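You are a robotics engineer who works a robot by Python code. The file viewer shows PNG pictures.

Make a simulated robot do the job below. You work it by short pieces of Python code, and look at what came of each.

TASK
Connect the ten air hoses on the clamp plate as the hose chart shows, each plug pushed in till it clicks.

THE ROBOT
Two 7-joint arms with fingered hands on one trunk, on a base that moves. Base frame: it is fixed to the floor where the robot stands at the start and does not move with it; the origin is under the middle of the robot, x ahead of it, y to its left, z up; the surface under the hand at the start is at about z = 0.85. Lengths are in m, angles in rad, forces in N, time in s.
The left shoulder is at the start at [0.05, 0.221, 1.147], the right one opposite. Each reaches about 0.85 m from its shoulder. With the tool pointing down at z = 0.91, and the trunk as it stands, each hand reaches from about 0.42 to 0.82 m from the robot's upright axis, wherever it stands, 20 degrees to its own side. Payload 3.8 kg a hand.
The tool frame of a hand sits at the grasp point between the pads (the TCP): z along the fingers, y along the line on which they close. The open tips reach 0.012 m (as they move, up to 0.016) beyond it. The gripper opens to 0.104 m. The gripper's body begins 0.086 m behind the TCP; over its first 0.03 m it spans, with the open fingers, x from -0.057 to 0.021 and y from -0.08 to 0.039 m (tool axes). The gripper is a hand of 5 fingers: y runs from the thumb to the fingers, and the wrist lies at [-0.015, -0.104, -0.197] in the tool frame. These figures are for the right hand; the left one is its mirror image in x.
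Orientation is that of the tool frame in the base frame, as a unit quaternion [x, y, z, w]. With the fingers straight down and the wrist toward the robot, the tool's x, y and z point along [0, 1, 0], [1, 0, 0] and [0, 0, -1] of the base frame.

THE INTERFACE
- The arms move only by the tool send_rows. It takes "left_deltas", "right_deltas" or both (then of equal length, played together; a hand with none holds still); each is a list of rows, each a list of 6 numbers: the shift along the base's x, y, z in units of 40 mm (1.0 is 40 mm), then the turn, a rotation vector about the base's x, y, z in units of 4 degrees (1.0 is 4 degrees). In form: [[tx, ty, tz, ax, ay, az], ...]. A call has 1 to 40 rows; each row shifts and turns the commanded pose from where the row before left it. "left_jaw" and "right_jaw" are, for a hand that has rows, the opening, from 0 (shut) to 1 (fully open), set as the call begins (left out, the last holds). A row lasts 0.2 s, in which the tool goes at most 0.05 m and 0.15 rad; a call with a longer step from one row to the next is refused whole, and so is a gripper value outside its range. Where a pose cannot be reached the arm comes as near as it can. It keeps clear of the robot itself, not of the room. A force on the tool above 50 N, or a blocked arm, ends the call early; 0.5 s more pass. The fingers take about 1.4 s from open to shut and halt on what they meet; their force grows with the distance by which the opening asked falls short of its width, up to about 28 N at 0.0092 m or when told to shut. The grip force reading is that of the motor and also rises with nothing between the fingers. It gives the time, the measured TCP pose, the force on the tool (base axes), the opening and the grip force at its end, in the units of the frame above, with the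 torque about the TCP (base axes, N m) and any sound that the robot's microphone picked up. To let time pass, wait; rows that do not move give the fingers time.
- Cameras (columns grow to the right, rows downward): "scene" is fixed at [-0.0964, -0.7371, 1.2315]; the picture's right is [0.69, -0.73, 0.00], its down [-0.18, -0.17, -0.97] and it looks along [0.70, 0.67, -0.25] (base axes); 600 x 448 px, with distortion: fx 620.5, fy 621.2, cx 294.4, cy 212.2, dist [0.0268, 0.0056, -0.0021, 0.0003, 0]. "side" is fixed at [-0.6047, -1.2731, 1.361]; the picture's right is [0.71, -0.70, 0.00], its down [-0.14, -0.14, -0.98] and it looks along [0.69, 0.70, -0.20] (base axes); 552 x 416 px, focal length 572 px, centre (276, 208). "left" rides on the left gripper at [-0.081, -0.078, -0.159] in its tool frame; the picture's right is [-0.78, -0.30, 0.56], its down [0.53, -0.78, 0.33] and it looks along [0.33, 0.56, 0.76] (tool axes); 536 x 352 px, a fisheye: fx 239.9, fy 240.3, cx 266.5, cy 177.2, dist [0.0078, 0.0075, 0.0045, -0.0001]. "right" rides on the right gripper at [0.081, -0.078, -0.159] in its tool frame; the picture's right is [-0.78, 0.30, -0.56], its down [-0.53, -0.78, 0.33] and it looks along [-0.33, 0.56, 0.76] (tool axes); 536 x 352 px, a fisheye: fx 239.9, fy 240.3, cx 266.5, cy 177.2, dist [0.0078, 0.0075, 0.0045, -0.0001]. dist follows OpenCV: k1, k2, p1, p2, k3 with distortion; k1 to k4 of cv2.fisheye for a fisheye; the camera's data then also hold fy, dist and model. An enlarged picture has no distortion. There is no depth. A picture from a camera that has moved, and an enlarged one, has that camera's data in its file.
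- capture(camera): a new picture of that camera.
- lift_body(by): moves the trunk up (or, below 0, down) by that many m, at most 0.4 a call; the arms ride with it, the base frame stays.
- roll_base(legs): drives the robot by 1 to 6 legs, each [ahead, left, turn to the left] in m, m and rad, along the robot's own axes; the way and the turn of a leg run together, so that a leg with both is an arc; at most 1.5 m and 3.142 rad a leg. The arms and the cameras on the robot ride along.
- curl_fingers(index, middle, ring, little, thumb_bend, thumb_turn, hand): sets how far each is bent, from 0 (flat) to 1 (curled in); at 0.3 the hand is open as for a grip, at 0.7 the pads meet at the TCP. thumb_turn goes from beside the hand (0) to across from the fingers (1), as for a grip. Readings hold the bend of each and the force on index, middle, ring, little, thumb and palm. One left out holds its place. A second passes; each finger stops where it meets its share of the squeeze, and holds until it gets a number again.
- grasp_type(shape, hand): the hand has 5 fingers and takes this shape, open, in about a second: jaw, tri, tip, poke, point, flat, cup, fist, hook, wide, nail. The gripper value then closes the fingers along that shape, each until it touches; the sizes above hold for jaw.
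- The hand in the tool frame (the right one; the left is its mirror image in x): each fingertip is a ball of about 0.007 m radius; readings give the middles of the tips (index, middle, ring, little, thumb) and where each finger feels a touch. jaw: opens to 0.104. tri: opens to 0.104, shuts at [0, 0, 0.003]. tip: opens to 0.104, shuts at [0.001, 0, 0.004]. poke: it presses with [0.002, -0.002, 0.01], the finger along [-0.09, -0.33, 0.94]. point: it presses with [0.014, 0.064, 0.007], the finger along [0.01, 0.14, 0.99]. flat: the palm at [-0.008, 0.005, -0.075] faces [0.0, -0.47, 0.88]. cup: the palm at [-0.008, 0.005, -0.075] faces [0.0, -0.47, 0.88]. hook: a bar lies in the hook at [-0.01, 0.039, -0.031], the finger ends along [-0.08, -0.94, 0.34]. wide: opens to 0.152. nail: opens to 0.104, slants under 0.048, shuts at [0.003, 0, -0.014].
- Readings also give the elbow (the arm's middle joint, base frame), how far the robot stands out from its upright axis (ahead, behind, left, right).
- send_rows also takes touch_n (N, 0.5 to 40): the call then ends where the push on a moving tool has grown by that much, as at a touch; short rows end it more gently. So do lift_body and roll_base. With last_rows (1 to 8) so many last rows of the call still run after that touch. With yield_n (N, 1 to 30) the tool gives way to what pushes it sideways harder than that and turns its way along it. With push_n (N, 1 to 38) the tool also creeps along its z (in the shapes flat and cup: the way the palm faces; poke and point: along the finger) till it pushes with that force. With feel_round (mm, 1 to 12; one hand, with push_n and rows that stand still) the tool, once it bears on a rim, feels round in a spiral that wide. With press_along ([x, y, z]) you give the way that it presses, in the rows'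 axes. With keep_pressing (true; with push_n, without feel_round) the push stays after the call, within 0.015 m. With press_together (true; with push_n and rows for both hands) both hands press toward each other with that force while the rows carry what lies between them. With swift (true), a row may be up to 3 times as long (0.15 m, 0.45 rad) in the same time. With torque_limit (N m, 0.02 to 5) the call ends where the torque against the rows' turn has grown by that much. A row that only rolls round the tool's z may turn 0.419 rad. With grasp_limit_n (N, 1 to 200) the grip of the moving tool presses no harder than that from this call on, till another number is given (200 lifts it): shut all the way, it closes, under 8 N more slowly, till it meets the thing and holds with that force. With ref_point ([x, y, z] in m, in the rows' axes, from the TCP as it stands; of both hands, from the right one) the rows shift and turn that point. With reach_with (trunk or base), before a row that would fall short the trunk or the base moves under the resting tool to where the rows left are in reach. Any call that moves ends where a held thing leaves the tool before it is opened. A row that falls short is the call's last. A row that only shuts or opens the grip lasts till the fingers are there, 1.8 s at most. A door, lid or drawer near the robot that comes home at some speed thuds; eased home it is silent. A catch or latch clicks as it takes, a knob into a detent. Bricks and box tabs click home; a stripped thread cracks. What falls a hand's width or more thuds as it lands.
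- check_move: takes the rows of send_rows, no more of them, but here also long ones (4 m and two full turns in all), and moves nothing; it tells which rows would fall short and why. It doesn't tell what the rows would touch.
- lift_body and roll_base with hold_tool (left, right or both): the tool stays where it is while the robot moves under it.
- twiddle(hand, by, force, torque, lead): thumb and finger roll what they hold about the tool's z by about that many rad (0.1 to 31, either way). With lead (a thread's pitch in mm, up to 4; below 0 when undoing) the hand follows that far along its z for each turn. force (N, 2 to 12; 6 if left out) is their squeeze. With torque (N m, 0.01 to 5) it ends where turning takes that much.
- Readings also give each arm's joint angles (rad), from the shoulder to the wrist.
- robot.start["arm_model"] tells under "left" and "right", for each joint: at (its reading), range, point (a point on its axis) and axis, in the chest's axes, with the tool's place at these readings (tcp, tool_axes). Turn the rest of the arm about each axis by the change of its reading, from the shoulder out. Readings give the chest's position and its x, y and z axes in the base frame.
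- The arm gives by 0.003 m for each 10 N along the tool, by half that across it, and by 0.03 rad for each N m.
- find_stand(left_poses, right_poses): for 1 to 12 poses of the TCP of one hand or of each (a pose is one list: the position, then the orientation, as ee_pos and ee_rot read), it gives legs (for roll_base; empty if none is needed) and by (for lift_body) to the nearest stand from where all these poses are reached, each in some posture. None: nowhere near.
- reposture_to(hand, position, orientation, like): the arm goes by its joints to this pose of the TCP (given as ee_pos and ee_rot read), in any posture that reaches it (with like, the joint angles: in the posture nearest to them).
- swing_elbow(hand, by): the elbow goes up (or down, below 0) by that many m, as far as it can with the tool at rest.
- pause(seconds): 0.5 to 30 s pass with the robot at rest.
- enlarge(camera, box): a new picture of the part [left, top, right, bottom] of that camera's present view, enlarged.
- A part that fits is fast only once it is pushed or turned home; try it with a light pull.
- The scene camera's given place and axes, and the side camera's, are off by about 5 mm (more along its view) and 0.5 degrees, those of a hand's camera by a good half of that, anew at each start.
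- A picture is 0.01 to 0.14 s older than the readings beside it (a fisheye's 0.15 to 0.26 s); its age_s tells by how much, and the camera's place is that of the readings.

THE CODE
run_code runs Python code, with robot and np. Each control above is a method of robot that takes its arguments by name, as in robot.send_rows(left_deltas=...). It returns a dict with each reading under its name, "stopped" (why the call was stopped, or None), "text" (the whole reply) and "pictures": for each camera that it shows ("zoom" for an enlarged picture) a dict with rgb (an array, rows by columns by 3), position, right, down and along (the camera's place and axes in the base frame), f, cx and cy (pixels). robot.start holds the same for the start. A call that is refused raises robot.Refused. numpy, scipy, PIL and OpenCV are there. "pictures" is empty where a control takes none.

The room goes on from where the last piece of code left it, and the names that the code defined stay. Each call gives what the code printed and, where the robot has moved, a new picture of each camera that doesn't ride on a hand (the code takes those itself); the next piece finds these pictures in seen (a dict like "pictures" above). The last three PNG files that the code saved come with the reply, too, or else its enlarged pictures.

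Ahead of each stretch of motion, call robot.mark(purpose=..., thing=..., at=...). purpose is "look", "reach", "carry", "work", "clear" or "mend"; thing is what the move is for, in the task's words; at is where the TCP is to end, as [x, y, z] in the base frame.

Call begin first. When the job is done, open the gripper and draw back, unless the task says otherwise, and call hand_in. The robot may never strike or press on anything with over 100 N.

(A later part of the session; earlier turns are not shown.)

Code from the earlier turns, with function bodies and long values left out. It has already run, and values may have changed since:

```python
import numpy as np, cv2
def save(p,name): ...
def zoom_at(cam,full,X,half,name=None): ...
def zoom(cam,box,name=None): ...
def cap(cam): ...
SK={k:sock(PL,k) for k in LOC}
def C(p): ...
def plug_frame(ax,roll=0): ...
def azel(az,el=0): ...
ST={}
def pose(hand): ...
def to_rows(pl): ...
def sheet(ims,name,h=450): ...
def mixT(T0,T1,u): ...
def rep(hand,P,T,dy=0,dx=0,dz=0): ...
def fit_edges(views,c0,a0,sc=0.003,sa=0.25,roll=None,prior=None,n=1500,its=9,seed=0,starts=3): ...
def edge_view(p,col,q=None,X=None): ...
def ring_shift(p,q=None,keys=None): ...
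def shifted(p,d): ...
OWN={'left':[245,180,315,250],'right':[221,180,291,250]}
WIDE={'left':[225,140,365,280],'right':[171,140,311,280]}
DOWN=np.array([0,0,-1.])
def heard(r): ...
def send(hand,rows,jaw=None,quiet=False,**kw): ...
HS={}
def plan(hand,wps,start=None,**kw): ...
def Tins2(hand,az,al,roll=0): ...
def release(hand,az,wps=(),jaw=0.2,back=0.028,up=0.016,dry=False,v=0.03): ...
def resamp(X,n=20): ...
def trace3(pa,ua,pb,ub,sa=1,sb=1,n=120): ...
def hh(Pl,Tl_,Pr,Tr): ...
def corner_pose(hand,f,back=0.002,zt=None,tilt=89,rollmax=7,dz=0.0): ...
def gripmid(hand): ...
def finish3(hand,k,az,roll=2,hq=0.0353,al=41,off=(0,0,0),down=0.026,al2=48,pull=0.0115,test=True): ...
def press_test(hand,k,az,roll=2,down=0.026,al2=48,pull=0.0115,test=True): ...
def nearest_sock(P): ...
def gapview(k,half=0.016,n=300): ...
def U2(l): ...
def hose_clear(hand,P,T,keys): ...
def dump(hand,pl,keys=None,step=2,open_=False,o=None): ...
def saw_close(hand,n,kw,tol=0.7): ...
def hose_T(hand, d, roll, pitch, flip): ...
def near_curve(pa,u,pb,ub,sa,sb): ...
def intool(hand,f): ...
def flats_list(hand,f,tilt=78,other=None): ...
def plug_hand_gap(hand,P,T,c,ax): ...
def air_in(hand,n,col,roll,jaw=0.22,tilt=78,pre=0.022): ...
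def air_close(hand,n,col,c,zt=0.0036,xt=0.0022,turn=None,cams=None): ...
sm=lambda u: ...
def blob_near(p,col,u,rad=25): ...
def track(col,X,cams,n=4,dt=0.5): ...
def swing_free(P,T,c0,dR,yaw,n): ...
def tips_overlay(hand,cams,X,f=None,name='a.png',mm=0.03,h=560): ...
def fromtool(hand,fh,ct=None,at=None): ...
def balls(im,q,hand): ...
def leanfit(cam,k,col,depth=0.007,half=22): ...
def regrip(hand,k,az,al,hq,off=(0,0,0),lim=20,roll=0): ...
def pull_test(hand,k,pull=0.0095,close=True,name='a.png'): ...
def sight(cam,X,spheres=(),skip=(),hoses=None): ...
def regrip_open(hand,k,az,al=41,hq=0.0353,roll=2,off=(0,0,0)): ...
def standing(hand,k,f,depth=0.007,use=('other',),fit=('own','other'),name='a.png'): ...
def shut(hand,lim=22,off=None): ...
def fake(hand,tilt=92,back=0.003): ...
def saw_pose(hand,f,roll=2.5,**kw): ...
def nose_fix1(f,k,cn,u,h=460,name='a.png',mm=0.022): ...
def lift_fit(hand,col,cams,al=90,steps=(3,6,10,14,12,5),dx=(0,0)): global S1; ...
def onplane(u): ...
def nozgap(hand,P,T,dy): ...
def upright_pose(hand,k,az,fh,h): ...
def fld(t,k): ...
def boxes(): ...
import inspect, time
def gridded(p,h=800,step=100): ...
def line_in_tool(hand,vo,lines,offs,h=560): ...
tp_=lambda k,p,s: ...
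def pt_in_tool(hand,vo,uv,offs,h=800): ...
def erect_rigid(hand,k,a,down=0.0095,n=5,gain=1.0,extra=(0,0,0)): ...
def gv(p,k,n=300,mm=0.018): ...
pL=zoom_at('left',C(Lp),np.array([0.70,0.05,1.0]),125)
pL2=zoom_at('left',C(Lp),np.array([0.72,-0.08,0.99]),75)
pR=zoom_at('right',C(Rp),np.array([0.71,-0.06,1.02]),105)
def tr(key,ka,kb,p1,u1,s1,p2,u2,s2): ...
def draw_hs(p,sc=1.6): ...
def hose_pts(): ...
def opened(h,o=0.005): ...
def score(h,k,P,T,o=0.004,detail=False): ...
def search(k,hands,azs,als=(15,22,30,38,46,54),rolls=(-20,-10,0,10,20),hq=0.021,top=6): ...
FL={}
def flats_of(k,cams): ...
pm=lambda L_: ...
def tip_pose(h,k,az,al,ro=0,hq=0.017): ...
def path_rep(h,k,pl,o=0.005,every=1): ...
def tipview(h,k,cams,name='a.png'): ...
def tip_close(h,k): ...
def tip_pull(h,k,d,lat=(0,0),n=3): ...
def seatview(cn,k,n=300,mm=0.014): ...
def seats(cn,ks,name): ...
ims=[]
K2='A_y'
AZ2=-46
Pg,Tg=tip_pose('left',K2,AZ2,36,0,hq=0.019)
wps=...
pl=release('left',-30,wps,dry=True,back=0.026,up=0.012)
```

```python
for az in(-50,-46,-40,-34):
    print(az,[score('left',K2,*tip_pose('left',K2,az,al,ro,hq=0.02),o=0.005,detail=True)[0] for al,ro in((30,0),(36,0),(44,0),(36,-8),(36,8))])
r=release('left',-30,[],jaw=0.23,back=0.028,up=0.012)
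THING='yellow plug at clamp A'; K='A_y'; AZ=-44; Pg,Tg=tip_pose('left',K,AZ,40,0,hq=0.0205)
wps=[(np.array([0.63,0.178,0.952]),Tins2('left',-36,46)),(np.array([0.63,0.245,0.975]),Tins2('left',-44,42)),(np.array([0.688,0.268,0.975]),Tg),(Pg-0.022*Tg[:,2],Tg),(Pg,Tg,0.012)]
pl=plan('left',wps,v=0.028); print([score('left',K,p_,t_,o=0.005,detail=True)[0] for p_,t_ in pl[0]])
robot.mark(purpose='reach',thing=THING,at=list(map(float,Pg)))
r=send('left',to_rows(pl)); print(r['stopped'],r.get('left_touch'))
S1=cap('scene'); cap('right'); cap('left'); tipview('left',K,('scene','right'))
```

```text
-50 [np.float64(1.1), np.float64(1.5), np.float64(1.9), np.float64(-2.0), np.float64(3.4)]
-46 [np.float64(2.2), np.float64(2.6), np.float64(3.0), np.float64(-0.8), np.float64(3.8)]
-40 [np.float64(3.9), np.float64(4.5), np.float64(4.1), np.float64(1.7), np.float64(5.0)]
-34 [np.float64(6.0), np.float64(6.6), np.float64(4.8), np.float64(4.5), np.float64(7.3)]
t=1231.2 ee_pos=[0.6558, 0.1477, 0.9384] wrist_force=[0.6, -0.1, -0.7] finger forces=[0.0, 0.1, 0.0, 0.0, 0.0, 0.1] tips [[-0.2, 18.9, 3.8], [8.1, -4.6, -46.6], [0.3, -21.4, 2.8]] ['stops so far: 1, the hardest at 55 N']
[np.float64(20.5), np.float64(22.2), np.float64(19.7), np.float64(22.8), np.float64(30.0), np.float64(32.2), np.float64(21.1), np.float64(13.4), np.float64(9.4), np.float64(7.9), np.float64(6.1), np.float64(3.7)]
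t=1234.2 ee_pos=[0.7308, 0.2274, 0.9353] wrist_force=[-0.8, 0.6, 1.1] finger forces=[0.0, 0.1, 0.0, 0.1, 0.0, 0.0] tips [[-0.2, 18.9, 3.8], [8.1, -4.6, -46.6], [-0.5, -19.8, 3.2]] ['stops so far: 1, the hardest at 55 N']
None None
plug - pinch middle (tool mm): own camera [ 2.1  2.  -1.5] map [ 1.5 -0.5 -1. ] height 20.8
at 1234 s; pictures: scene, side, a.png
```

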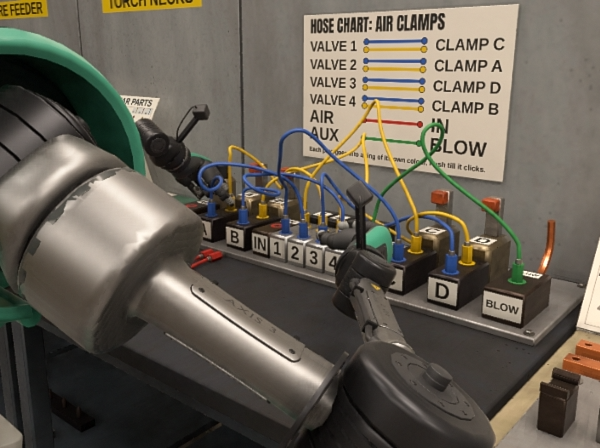

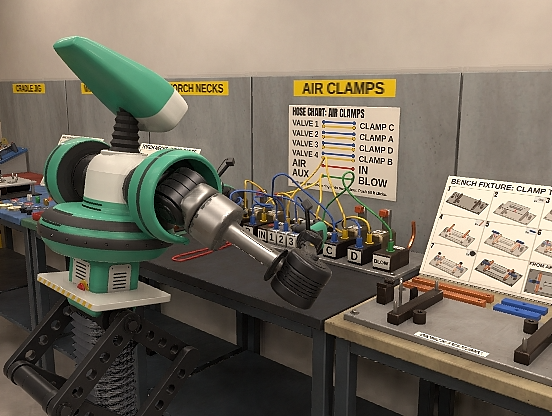

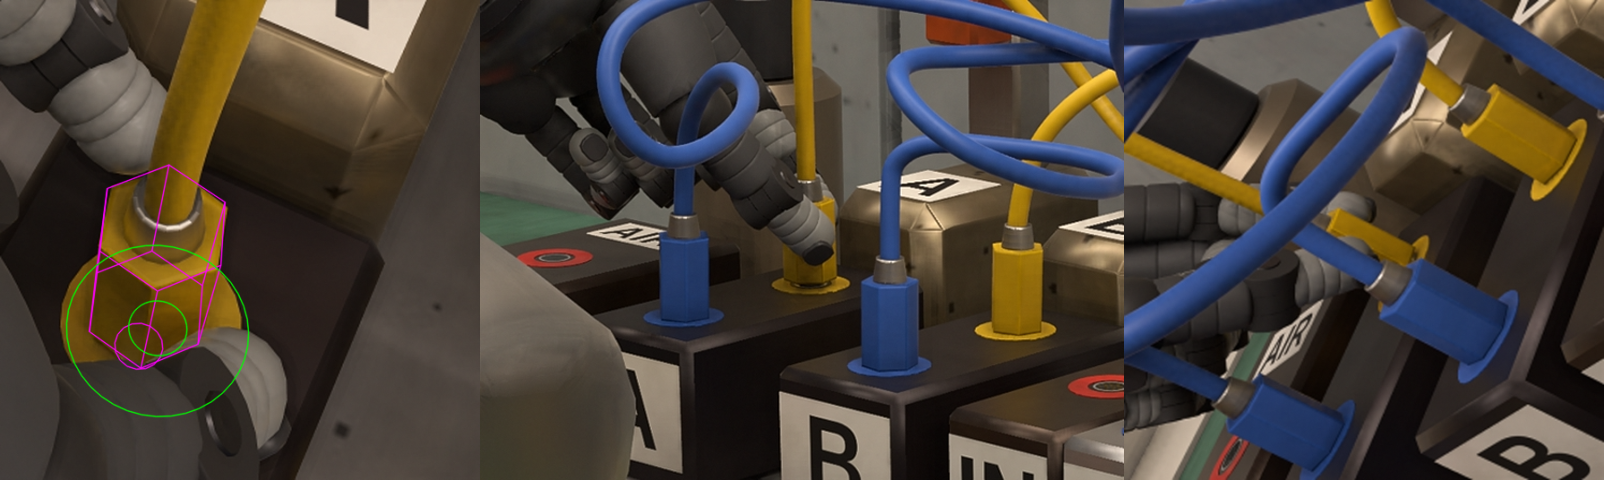

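```python
def tip_press(h,k,az,back=0.0,d=0.018,n=4):
    if abs(back)>0.0008: send(h,[[*map(float,-back*azel(az)/0.04),0,0,0]],quiet=True)
    r=tip_close(h,k)
    if ST[h+'_finger forces'][4]<15: print('weak grip'); return r
    z0=pose(h)[0][2]; r=send(h,[[0,0,-d/n/0.04,0,0,0]]*n); print('sank %.1f'%(1000*(z0-pose(h)[0][2])),heard(r),r.get(h+'_touch'),ST[h+'_ft_torque']); return r
r=tip_press('left',K,AZ,back=0.0014,d=0.017)
S1=cap('scene'); Rp=cap('right'); sheet([seatview('scene',K),seatview('right',K),zoom('left',OWN['left'])],'a.png',400)
```

```text
t=1236.1 ee_pos=[0.7308, 0.2271, 0.9335] wrist_force=[-0.7, -0.9, -0.7] finger forces=[26.2, 0.0, 0.0, 0.1, 27.3, 0.0] tips [[-0.5, 9.7, 3.9], [7.7, -3.8, -51.5], [-0.4, -12.8, 2.8]] ['stops so far: 1, the hardest at 55 N']
[[-0.0011, 0.0073, 0.0042], None, None, None, [0.0005, -0.0078, 0.0024]] [-0.24, -0.21, 0.32]
t=1237.1 ee_pos=[0.7286, 0.2284, 0.9301] wrist_force=[1.1, -0.2, 15.1] finger forces=[30.0, 0.0, 0.0, 0.0, 30.1, 0.0] tips [[-2.4, 9.9, 3.8], [8.6, -2.8, -58.2], [-1.3, -12.1, 3.2]] ['stops so far: 1, the hardest at 55 N']
sank 3.4 [] [[-0.0019, 0.0065, 0.0036], None, None, None, [-0.0007, -0.0085, 0.0027]] [-0.04, 0.02, -0.06]
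at 1237 s; pictures: scene, side, a.png
```

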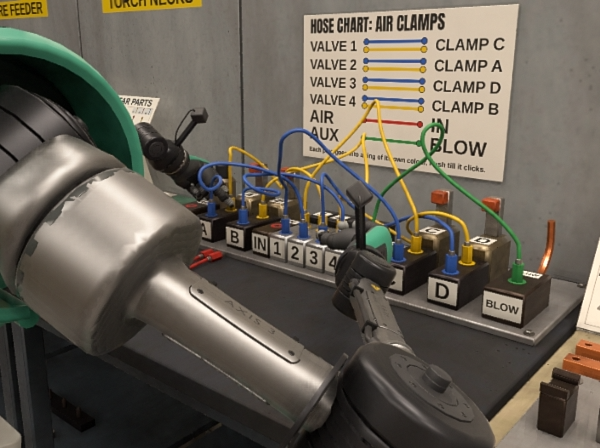

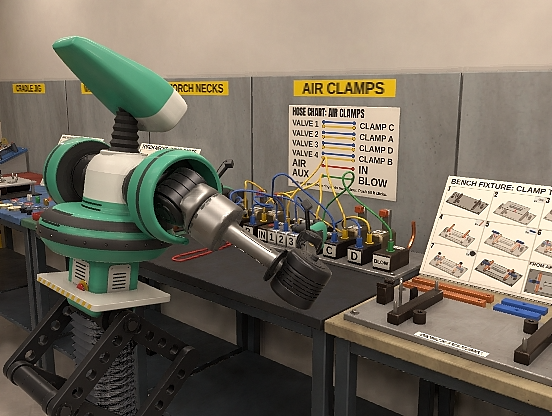

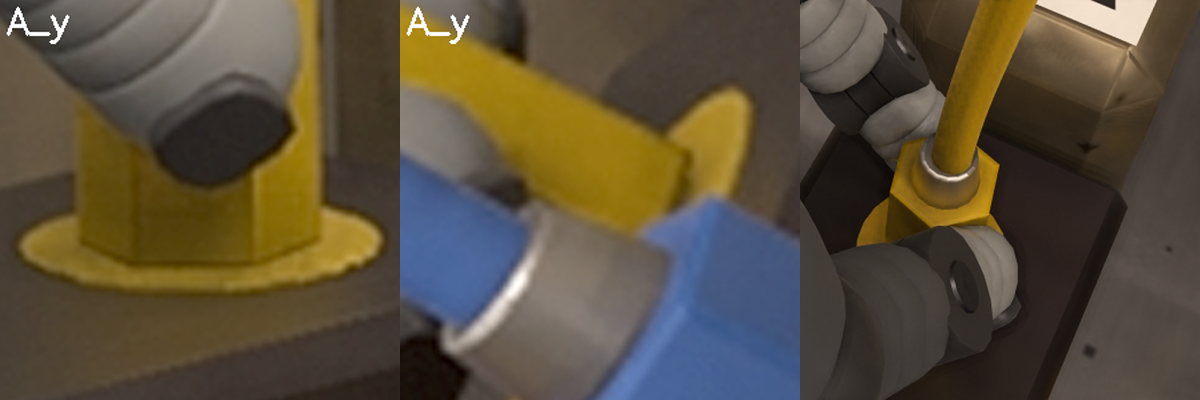

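```python
def approach_search(h,k,azs,als,rolls,hq,top=6,o=0.003):
    R=[]
    for az in azs:
        for al in als:
            for ro in rolls:
                Pg,Tg=tip_pose(h,k,az,al,ro,hq); h0,c0=score(h,k,Pg,Tg,o=o)
                if h0<0.002 or c0>9: continue
                for bk,up in((0.006,0.02),(0.014,0.012),(0.022,0.008),(0.03,0.012)):
                    P1=Pg-bk*azel(az)+[0,0,up]
                    for dx,dy in((0,0),(-0.02,0.02),(-0.03,0),(0,0.03),(-0.04,0.04),(-0.02,-0.02),(0,-0.03)):
                        P2=P1+[dx,dy,0.09]; pts=[(Pg+P1)/2,P1]+[P1+(P2-P1)*u for u in(0.15,0.3,0.5,0.7,1)]; s=[score(h,k,p_,Tg,o=o) for p_ in pts]
                        if min(x[0] for x in s)>0.002: R.append((c0+np.mean([x[1] for x in s])+0.3*max(x[1] for x in s),az,al,ro,bk,up,dx,dy,c0))
    R.sort(); seen_=set(); n=0
    for x in R:
        if x[1:4] in seen_: continue
        seen_.add(x[1:4]); rp=rep(h,*tip_pose(h,k,*x[1:4],hq))
        if rp is None: continue
        print(k,h,np.round(x,3).tolist(),'margin',rp[1]); n+=1
        if n>=top: break
t0=time.time(); approach_search('left','2_y',(-56,-48,-40,-30,-20),(10,17,24),(0,10),0.033); print(time.time()-t0)
```

```text
2_y left [2.367, -48.0, 17.0, 10.0, 0.006, 0.02, 0.0, 0.03, 1.472] margin 0.56
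2_y left [2.605, -30.0, 10.0, 0.0, 0.006, 0.02, -0.03, 0.0, 1.702] margin 0.31
2_y left [2.857, -30.0, 24.0, 0.0, 0.006, 0.02, -0.03, 0.0, 1.896] margin 0.45
2_y left [2.861, -40.0, 10.0, 0.0, 0.006, 0.02, -0.04, 0.04, 1.935] margin 0.43
2_y left [2.895, -30.0, 17.0, 0.0, 0.006, 0.02, -0.03, 0.0, 1.964] margin 0.43
2_y left [3.046, -40.0, 17.0, 0.0, 0.006, 0.02, -0.02, 0.02, 2.018] margin 0.5
28.63863229751587
at 1237 s; pictures: none, as the robot has not moved
```

```python
K2='2_y'; AZ2=-46; Pg,Tg=tip_pose('left',K2,AZ2,17,10,0.033); P1=Pg-0.007*azel(AZ2)+[0,0,0.02]; P2=P1+[-0.012,0.024,0.09]; P,T=pose('left')
wps=[(P-0.06*T[:,2],T),(np.array([0.675,0.225,1.055]),mixT(T,Tg,0.4)),(np.array([0.705,0.10,1.075]),Tg),(P2,Tg),(P1,Tg),(Pg,Tg,0.012)]
pl=release('left',AZ,wps,dry=True,back=0.016,up=0.018,v=0.035); path_rep('left','A_y',(pl[0][:3],)+tuple(pl[1:])); path_rep('left',K2,pl)
print([int(1000*hh(p_,t_,*pose('right'))) for p_,t_ in pl[0][::3]])
```

```text
3 rows, ik err 0.0002 q [ 0.91  0.88 -0.48  1.57  0.68 -1.1   1.38] min|q6| 0.98
   [0.724 0.233 0.935] 2.6 {}
   [0.713 0.243 0.955] 8.6 {}
   [0.699 0.248 0.984] 24.8 {}
17 rows, ik err 0.0002 q [ 1.33  0.18 -1.01  1.12  0.21 -1.47  1.55] min|q6| 0.98
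   [0.724 0.233 0.935] 2.6 {}
   [0.713 0.243 0.955] 8.6 {}
   [0.699 0.248 0.984] 24.8 {}
   [0.688 0.241 1.014] 53.3 {}
   [0.681 0.225 1.042] 80.6 {}
   [0.681 0.2   1.058] 99.6 {}
   [0.689 0.168 1.064] 102.3 {}
   [0.697 0.134 1.07 ] 96.5 {}
   [0.705 0.1   1.072] 93.5 {}
   [0.713 0.067 1.068] 96.2 {}
   [0.721 0.035 1.06 ] 97.2 {}
   [0.727 0.014 1.04 ] 80.5 {}
   [0.732 0.002 1.009] 51.6 {'1Cy': (0.4, 6)}
   [ 0.736 -0.006  0.98 ] 26.6 {'4Bb': (0.1, 3), '1Cy': (0.2, 4), '2Ay': (0.4, 6)}
   [ 0.74  -0.011  0.96 ] 18.9 {'4Bb': (0.4, 11), '1Cb': (0.1, 2), '1Cy': (0.5, 10), '2Ay': (0.3, 3)}
   [ 0.742 -0.013  0.951] 15.7 {'4Bb': (0.4, 13), '1Cb': (0.2, 6), '1Cy': (0.6, 7), '2Ay': (0.3, 4)}
   [ 0.742 -0.014  0.948] 12.9 {'4Bb': (0.5, 15), '1Cb': (0.2, 7), '1Cy': (0.6, 5), '2Ay': (0.3, 3), '3Db': (0.0, 0)}
[368, 384, 321, 236, 169, 124]
at 1237 s; pictures: none, as the robot has not moved
```

```python
r=release('left',AZ,[(P-0.06*T[:,2],T)],jaw=0.2,back=0.016,up=0.018,v=0.03)
THING='yellow plug at valve 2'; K='2_y'; AZ=AZ2
robot.mark(purpose='reach',thing=THING,at=list(map(float,Pg)))
P3=P1+[-0.003,0.005,0.012]
r=send('left',to_rows(plan('left',[(np.array([0.675,0.222,1.055]),mixT(T,Tg,0.4)),(np.array([0.705,0.10,1.075]),Tg),(P2,Tg),(P3,Tg,0.016)],v=0.035))); print(r['stopped'],r.get('left_touch'))
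S1=cap('scene'); cap('right'); Rp=cap('right'); cap('left')
sheet([zoom('left',WIDE['left']),zoom_at('scene',C(S1),SK[K]+[0,0,0.04],45),zoom_at('right',C(Rp),SK[K]+[0,0,0.04],45)],'a.png',600)
```

```text
t=1239.0 ee_pos=[0.699, 0.2558, 0.9787] wrist_force=[0.6, 0.7, 0.0] finger forces=[0.0, 0.0, 0.0, 0.1, 0.0, 0.0] tips [[-0.1, 17.7, 3.6], [8.1, -4.8, -48.4], [-0.3, -18.7, 3.3]] ['stops so far: 1, the hardest at 55 N']
t=1242.8 ee_pos=[0.7344, -0.0038, 0.9842] wrist_force=[1.1, -1.3, 7.6] finger forces=[0.1, 0.1, 0.0, 0.0, 0.0, 0.0] tips [[-1.3, 16.3, 3.7], [8.1, -4.8, -48.4], [-0.3, -18.7, 3.3]] ['stops so far: 1, the hardest at 55 N']
None None
at 1243 s; pictures: scene, side
```

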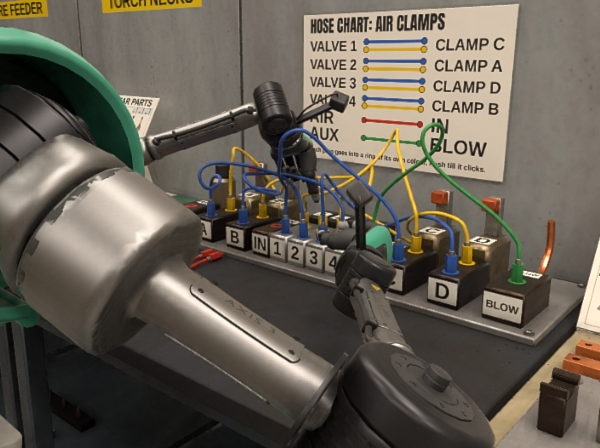

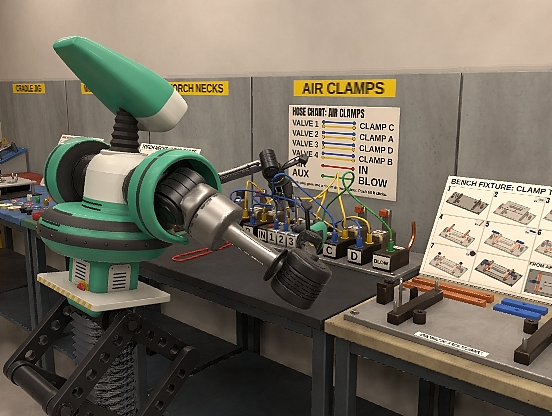

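```python
sheet([zoom('left',WIDE['left']),zoom_at('right',C(Rp),SK[K]+[0,0,0.05],45)],'a.png',750); sheet([zoom_at('scene',C(S1),SK[K]+[0,0,0.05],45)],'b.png',750); print(ST['left_ft_torque'])
```

```text
[0.1, -0.09, -0.01]
at 1244 s; pictures: a.png, b.png
```

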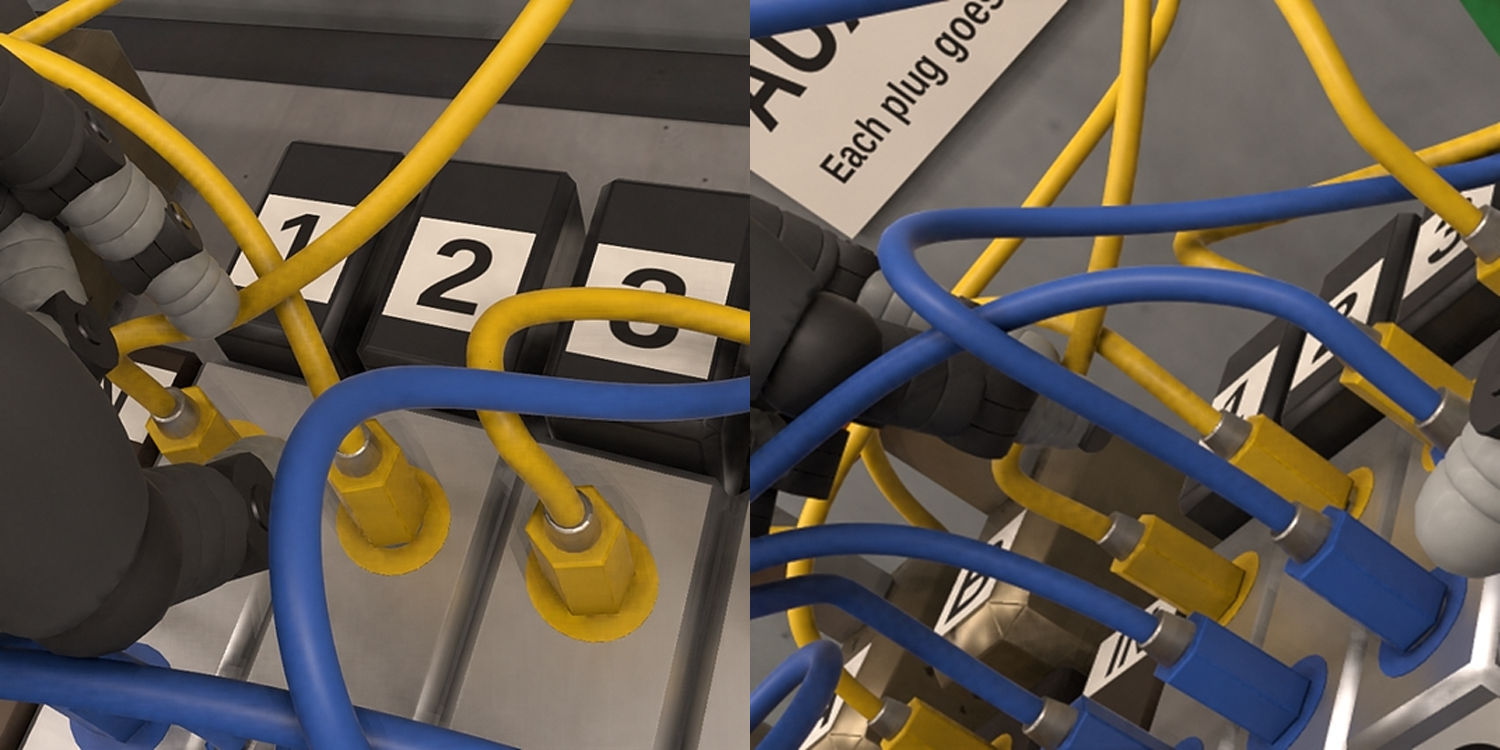

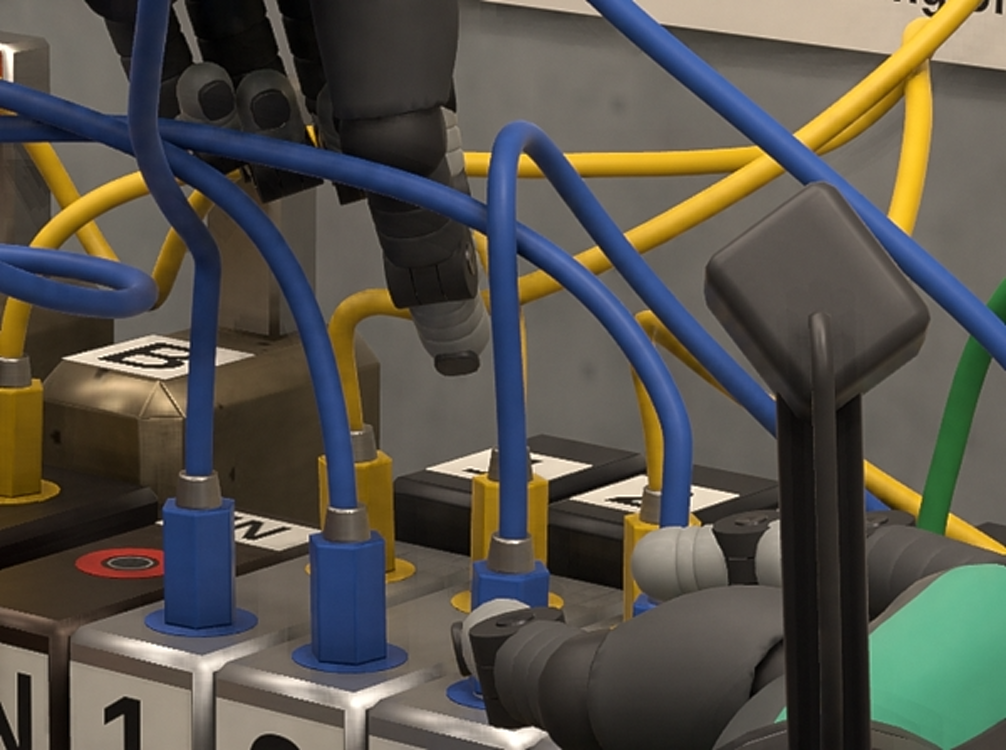

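```python
robot.mark(purpose='mend',thing=THING,at=list(map(float,Pg)))
d=-0.011*azel(44)-0.002*azel(AZ)
r=send('left',[[d[0]/2/0.04,d[1]/2/0.04,0.004/0.04,0,0,0],[d[0]/2/0.04,d[1]/2/0.04,0.002/0.04,0,0,0]])
if ST['left_wrist_force'][2]<3.5:
    P,T=pose('left'); r=send('left',to_rows(plan('left',[(np.r_[P[:2]+[0.002,0.0],0.962],Tg)],v=0.01)),touch_n=6); print(r['stopped'],r.get('left_touch'))
S1=cap('scene'); cap('right'); Rp=cap('right'); cap('left')
sheet([zoom('left',WIDE['left']),zoom_at('right',C(Rp),SK[K]+[0,0,0.05],45)],'a.png',750); sheet([zoom_at('scene',C(S1),SK[K]+[0,0,0.05],45)],'b.png',750)
```

```text
t=1244.6 ee_pos=[0.7247, -0.0089, 0.9853] wrist_force=[1.6, -0.7, 2.7] finger forces=[0.0, 0.0, 0.0, 0.0, 0.0, 0.0] tips [[0.0, 18.0, 3.7], [8.1, -4.8, -48.4], [-0.5, -18.4, 3.2]] ['stops so far: 1, the hardest at 55 N']
t=1246.5 ee_pos=[0.7248, -0.0097, 0.9705] wrist_force=[-0.9, -2.9, 2.9] finger forces=[0.0, 0.0, 0.0, 0.0, 0.0, 0.0] tips [[0.7, 16.9, 3.9], [8.1, -4.8, -48.4], [-0.1, -18.2, 3.4]] ['stops so far: 1, the hardest at 55 N', "stopped in row 5 (left hand): the force on the tool changed by as much as was asked; the commanded pose now lies on the row's line, as far along as the tool got"]
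stopped in row 5 (left hand): the force on the tool changed by as much as was asked; the commanded pose now lies on the row's line, as far along as the tool got None
at 1247 s; pictures: scene, side, a.png, b.png
```

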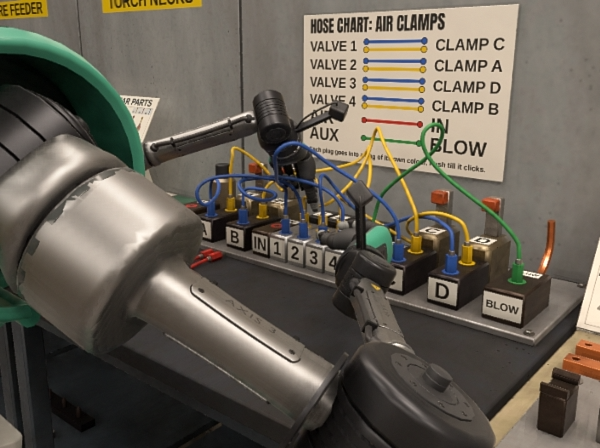

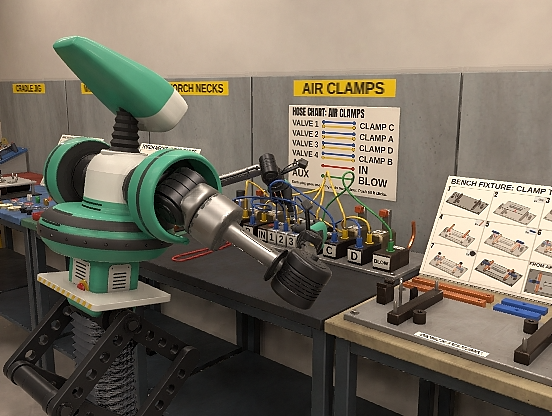

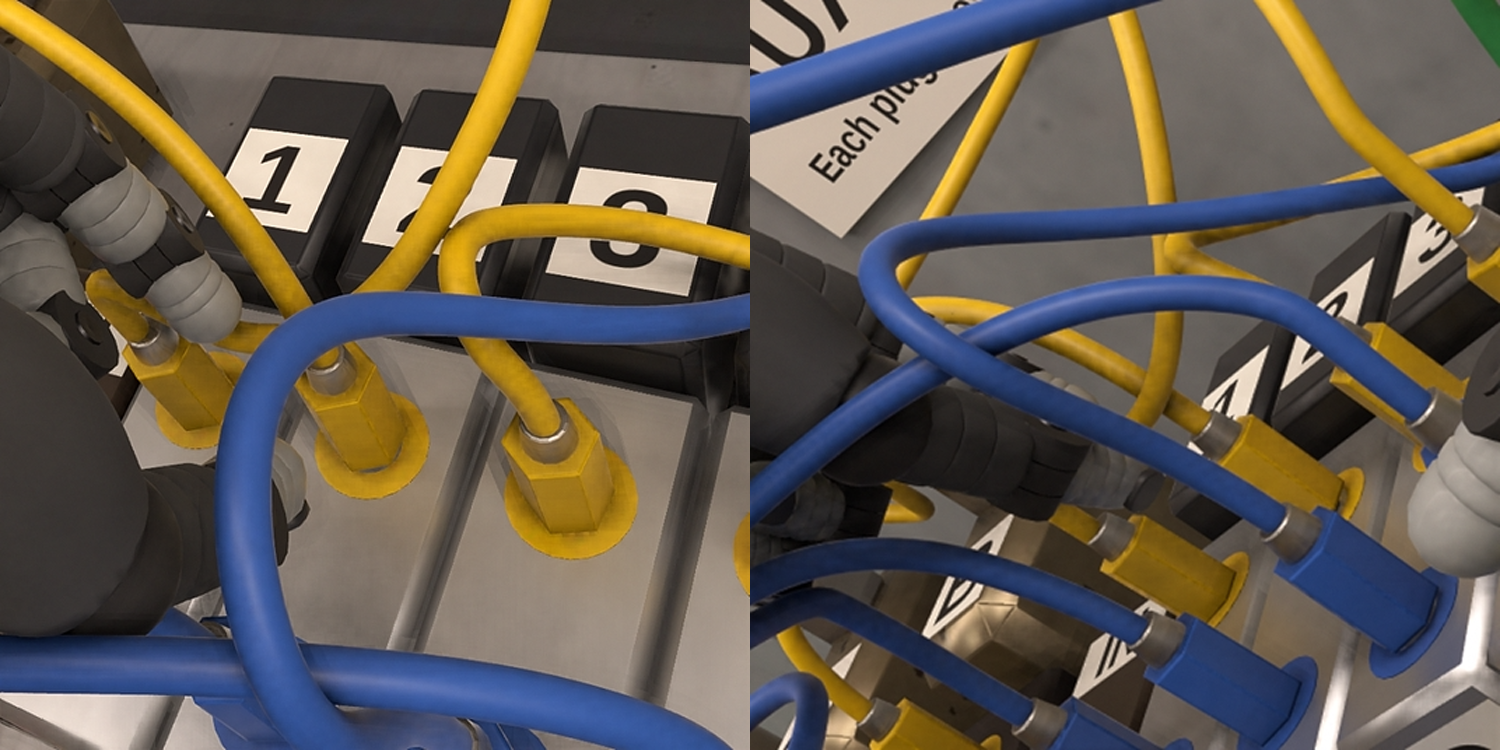

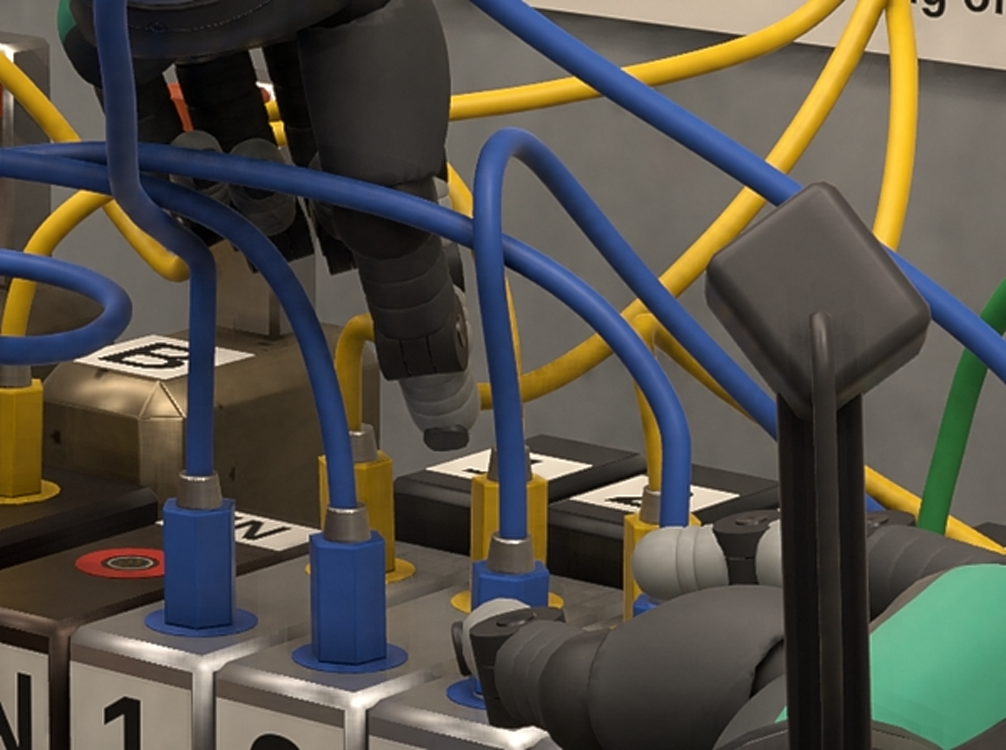

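```python
P,T=pose('left'); Pu=np.array([0.721,-0.011,1.016]); robot.mark(purpose='mend',thing=THING,at=list(map(float,Pu)))
r=send('left',to_rows(plan('left',[(Pu,Tg)],v=0.014))); print(r['stopped'],r.get('left_touch'))
S1=cap('scene'); cap('right'); Rp=cap('right'); cap('left')
sheet([zoom('left',WIDE['left']),zoom_at('right',C(Rp),SK[K]+[0,0,0.07],45)],'a.png',750); sheet([zoom_at('scene',C(S1),SK[K]+[0,0,0.07],45)],'b.png',750)
```

```text
t=1248.3 ee_pos=[0.7204, -0.0094, 1.0211] wrist_force=[-0.6, -0.6, 0.5] finger forces=[0.1, 0.1, 0.0, 0.0, 0.0, 0.0] tips [[0.5, 18.4, 4.8], [8.1, -4.8, -48.4], [-0.4, -18.3, 2.6]] ['stops so far: 1, the hardest at 55 N']
None None
at 1248 s; pictures: scene, side, a.png, b.png
```

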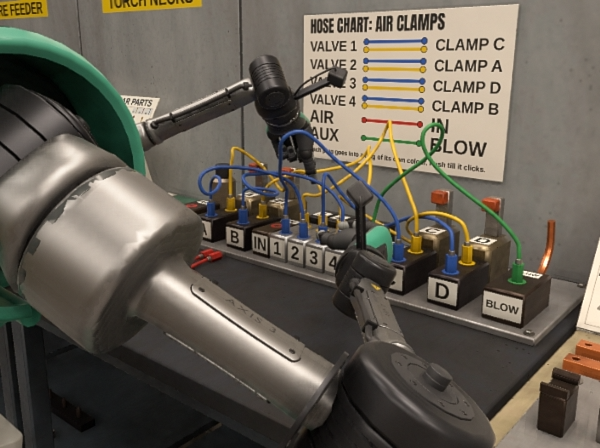

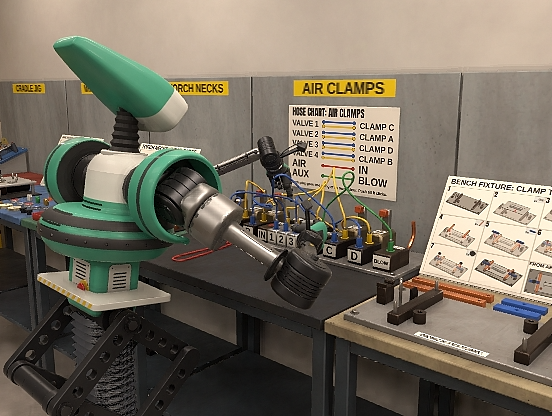

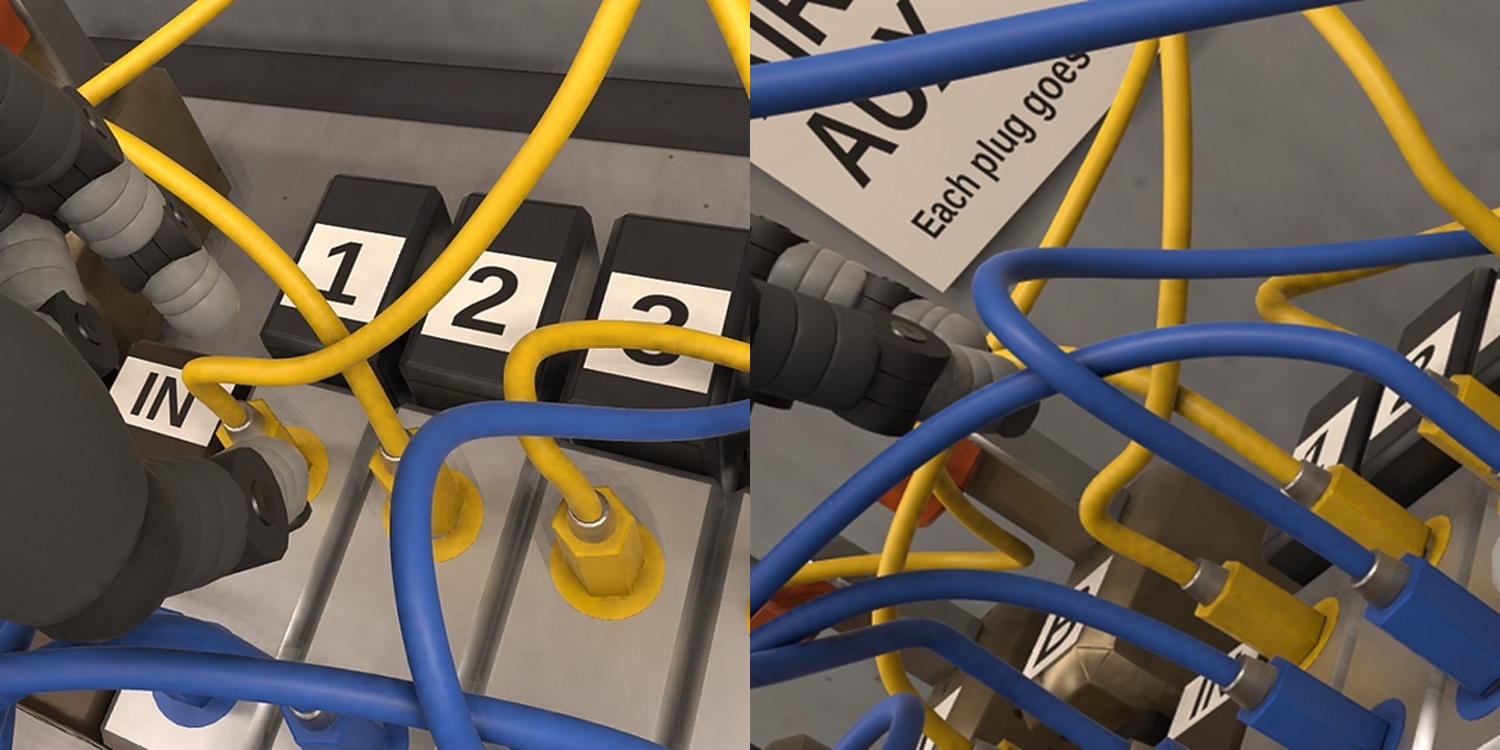

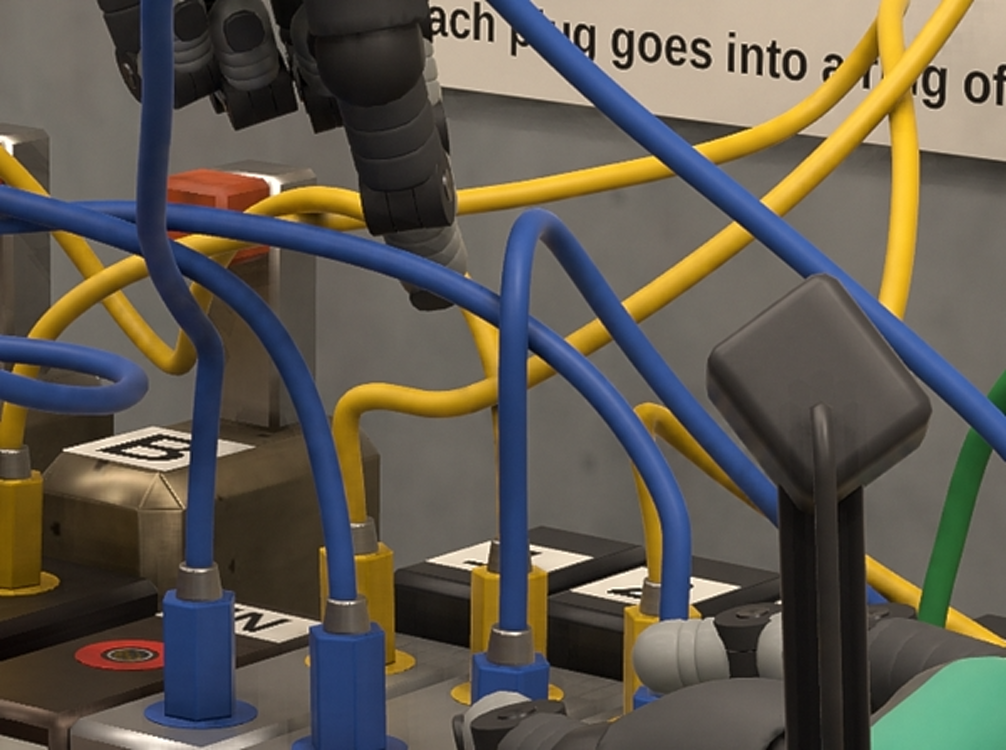

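```python
pA=zoom('left',WIDE['left']); pB=zoom_at('scene',C(S1),SK[K]+[0,0,0.07],45); sA=pA['rgb'].shape[0]/750; sB=pB['rgb'].shape[0]/750
X=trace3(pA,[tp_('1_y',pA,sA),(205,392),(194,374),(230,370),(290,372),(350,352),(420,300),(490,220),(560,125),(620,5)],pB,[tp_('1_y',pB,sB),(347,450),(350,410),(380,396),(440,405),(500,388),(590,338),(680,280),(780,205),(880,105)],sA,sB)
print(np.round(resamp(X,12),3).tolist()); old=HS['1Cy']; HS['1Cy']=resamp(np.vstack([X,[[0.81,-0.085,1.10],[0.785,-0.115,1.09]],old[26:]]),50); HP,HSS,HID=hose_pts()
def approach_search2(h,k,azs,als,rolls,hq,top=6,o=0.003):
    R=[]
    for az in azs:
        for al in als:
            for ro in rolls:
                Pg,Tg=tip_pose(h,k,az,al,ro,hq); h0,c0=score(h,k,Pg,Tg,o=o)
                if h0<0.001 or c0>14: continue
                for bk,side,up in((0.02,0,0.006),(0.028,0,0.008),(0.02,-0.008,0.008),(0.028,-0.01,0.01),(0.02,0.008,0.008),(0.03,-0.018,0.012)):
                    P1=Pg-bk*azel(az)+side*azel(az+90)+[0,0,up]
                    for dx,dy in((0,0),(-0.015,0.015),(0,0.02),(0.015,0),(0,-0.02)):
                        P2=P1+[dx,dy,0.07]; pts=[(Pg+P1)/2,P1]+[P1+(P2-P1)*u for u in(0.2,0.4,0.6,0.8,1)]; s=[score(h,k,p_,Tg,o=o) for p_ in pts]
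                        tipd=min(np.linalg.norm(HP[:,None]-np.array([p_+Tg@[0,y_,0.004] for p_ in pts[1:] for y_ in(0.017,-0.018)])[None],axis=2).min(),0.02)
                        if min(x[0] for x in s)>0.001 and tipd>0.011: R.append((c0+np.mean([x[1] for x in s])+0.3*max(x[1] for x in s),az,al,ro,bk,side,up,dx,dy,c0,tipd))
    R.sort(); seen_=set(); n=0
    for x in R:
        if x[1:4] in seen_: continue
        seen_.add(x[1:4]); rp=rep(h,*tip_pose(h,k,*x[1:4],hq))
        if rp is None: continue
        print(k,h,np.round(x,3).tolist(),'margin',rp[1],score(h,k,*tip_pose(h,k,*x[1:4],hq),o=o,detail=True)); n+=1
        if n>=top: break
t0=time.time(); approach_search2('left','2_y',(-58,-46,-34,-22,-10),(17,25,33),(0,10),0.033); print(time.time()-t0)
```

```text
len 0.160 mean miss 0.0009
[[0.74, 0.027, 0.951], [0.738, 0.03, 0.965], [0.741, 0.02, 0.974], [0.745, 0.006, 0.974], [0.75, -0.006, 0.979], [0.756, -0.017, 0.986], [0.765, -0.026, 0.994], [0.775, -0.033, 1.001], [0.785, -0.04, 1.009], [0.795, -0.046, 1.018], [0.806, -0.051, 1.026], [0.805, -0.058, 1.038]]
2_y left [3.513, -46.0, 17.0, 0.0, 0.02, -0.008, 0.008, -0.015, 0.015, 1.628, 0.012] margin 0.52 (np.float64(8.9), {'4Bb': (0.1, 2), '1Cy': (1.3, 8), '2Ay': (0.2, 4)})
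2_y left [4.557, -34.0, 17.0, 0.0, 0.028, -0.01, 0.01, 0.0, 0.02, 2.419, 0.017] margin 0.46 (np.float64(13.0), {'4Bb': (0.0, 1), '1Cy': (1.7, 9), '2Ay': (0.5, 9), '3Db': (0.2, 4)})
2_y left [4.596, -46.0, 17.0, 10.0, 0.02, -0.008, 0.008, -0.015, 0.015, 2.304, 0.011] margin 0.54 (np.float64(12.9), {'4Bb': (0.5, 15), '1Cb': (0.2, 7), '1Cy': (1.3, 9), '2Ay': (0.3, 3), '3Db': (0.0, 0)})
2_y left [5.9, -34.0, 17.0, 10.0, 0.028, -0.01, 0.01, 0.0, 0.02, 3.155, 0.017] margin 0.43 (np.float64(15.6), {'2Ab': (0.0, 0), '4Bb': (0.4, 11), '1Cb': (0.8, 29), '1Cy': (0.9, 6), '2Ay': (0.7, 8), '3Db': (0.4, 11)})
2_y left [6.328, -22.0, 17.0, 0.0, 0.03, -0.018, 0.012, 0.0, 0.02, 2.727, 0.015] margin 0.37 (np.float64(8.2), {'2Ab': (0.5, 1), '4Bb': (0.2, 8), '1Cb': (0.3, 9), '1Cy': (0.8, 4), '2Ay': (0.5, 8), '3Db': (0.4, 12)})
2_y left [6.701, -46.0, 25.0, 0.0, 0.02, -0.008, 0.008, -0.015, 0.015, 4.045, 0.012] margin 0.61 (np.float64(5.0), {'2Ab': (0.0, 0), '4Bb': (0.3, 10), '1Cy': (3.1, 9), '2Ay': (0.6, 10)})
24.7104389667511
at 1248 s; pictures: 4222_zoom.png, 4223_zoom.png
```

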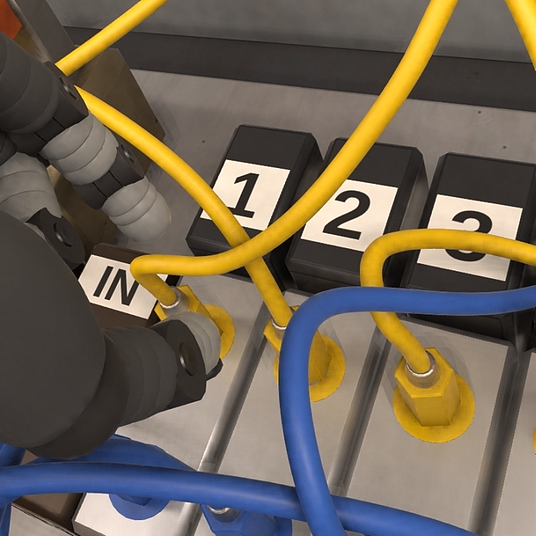

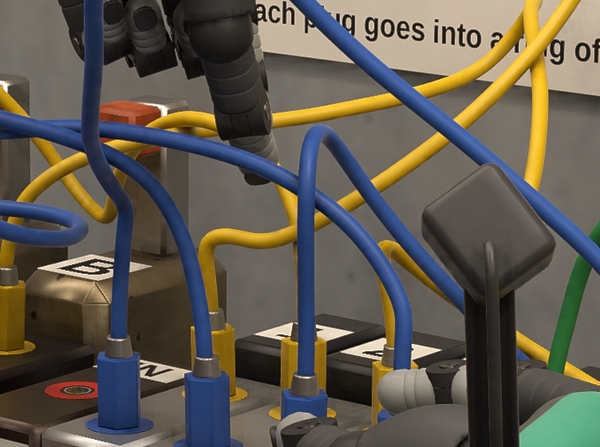

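```python
AZ=-42; Pg,Tg=tip_pose('left',K,AZ,17,4,0.033); P1=np.array([0.7165,-0.008,0.957]); P,T=pose('left')
pl=plan('left',[(np.array([0.7155,-0.008,1.0]),Tg),(P1,Tg)],v=0.012); print([score('left',K,p_,t_,o=0.003,detail=True) for p_,t_ in pl[0][1::2]])
robot.mark(purpose='reach',thing=THING,at=list(map(float,Pg)))
r=send('left',to_rows(pl),touch_n=6); print(r['stopped'],r.get('left_touch'))
S1=cap('scene'); cap('right'); Rp=cap('right'); cap('left')
sheet([zoom('left',WIDE['left']),zoom_at('right',C(Rp),SK[K]+[0,0,0.05],45)],'a.png',750); sheet([zoom_at('scene',C(S1),SK[K]+[0,0,0.05],45)],'b.png',750)
```

```text
[(np.float64(49.6), {'4Bb': (0.1, 2)}), (np.float64(29.5), {'4Bb': (0.4, 12)}), (np.float64(11.3), {'4Bb': (0.2, 5), '1Cb': (0.7, 7), '1Cy': (0.6, 3)}), (np.float64(5.3), {'2Ab': (0.0, 0), '4Bb': (0.2, 8), '1Cb': (1.3, 6), '1Cy': (1.3, 6)})]
t=1251.6 ee_pos=[0.7163, -0.0103, 0.9606] wrist_force=[-0.7, -0.7, 5.7] finger forces=[0.0, 0.0, 0.1, 0.0, 0.1, 0.0] tips [[0.5, 18.4, 4.8], [8.1, -4.8, -48.4], [-0.4, -18.3, 2.6]] ['stops so far: 1, the hardest at 55 N']
None None
at 1252 s; pictures: scene, side, a.png, b.png
```

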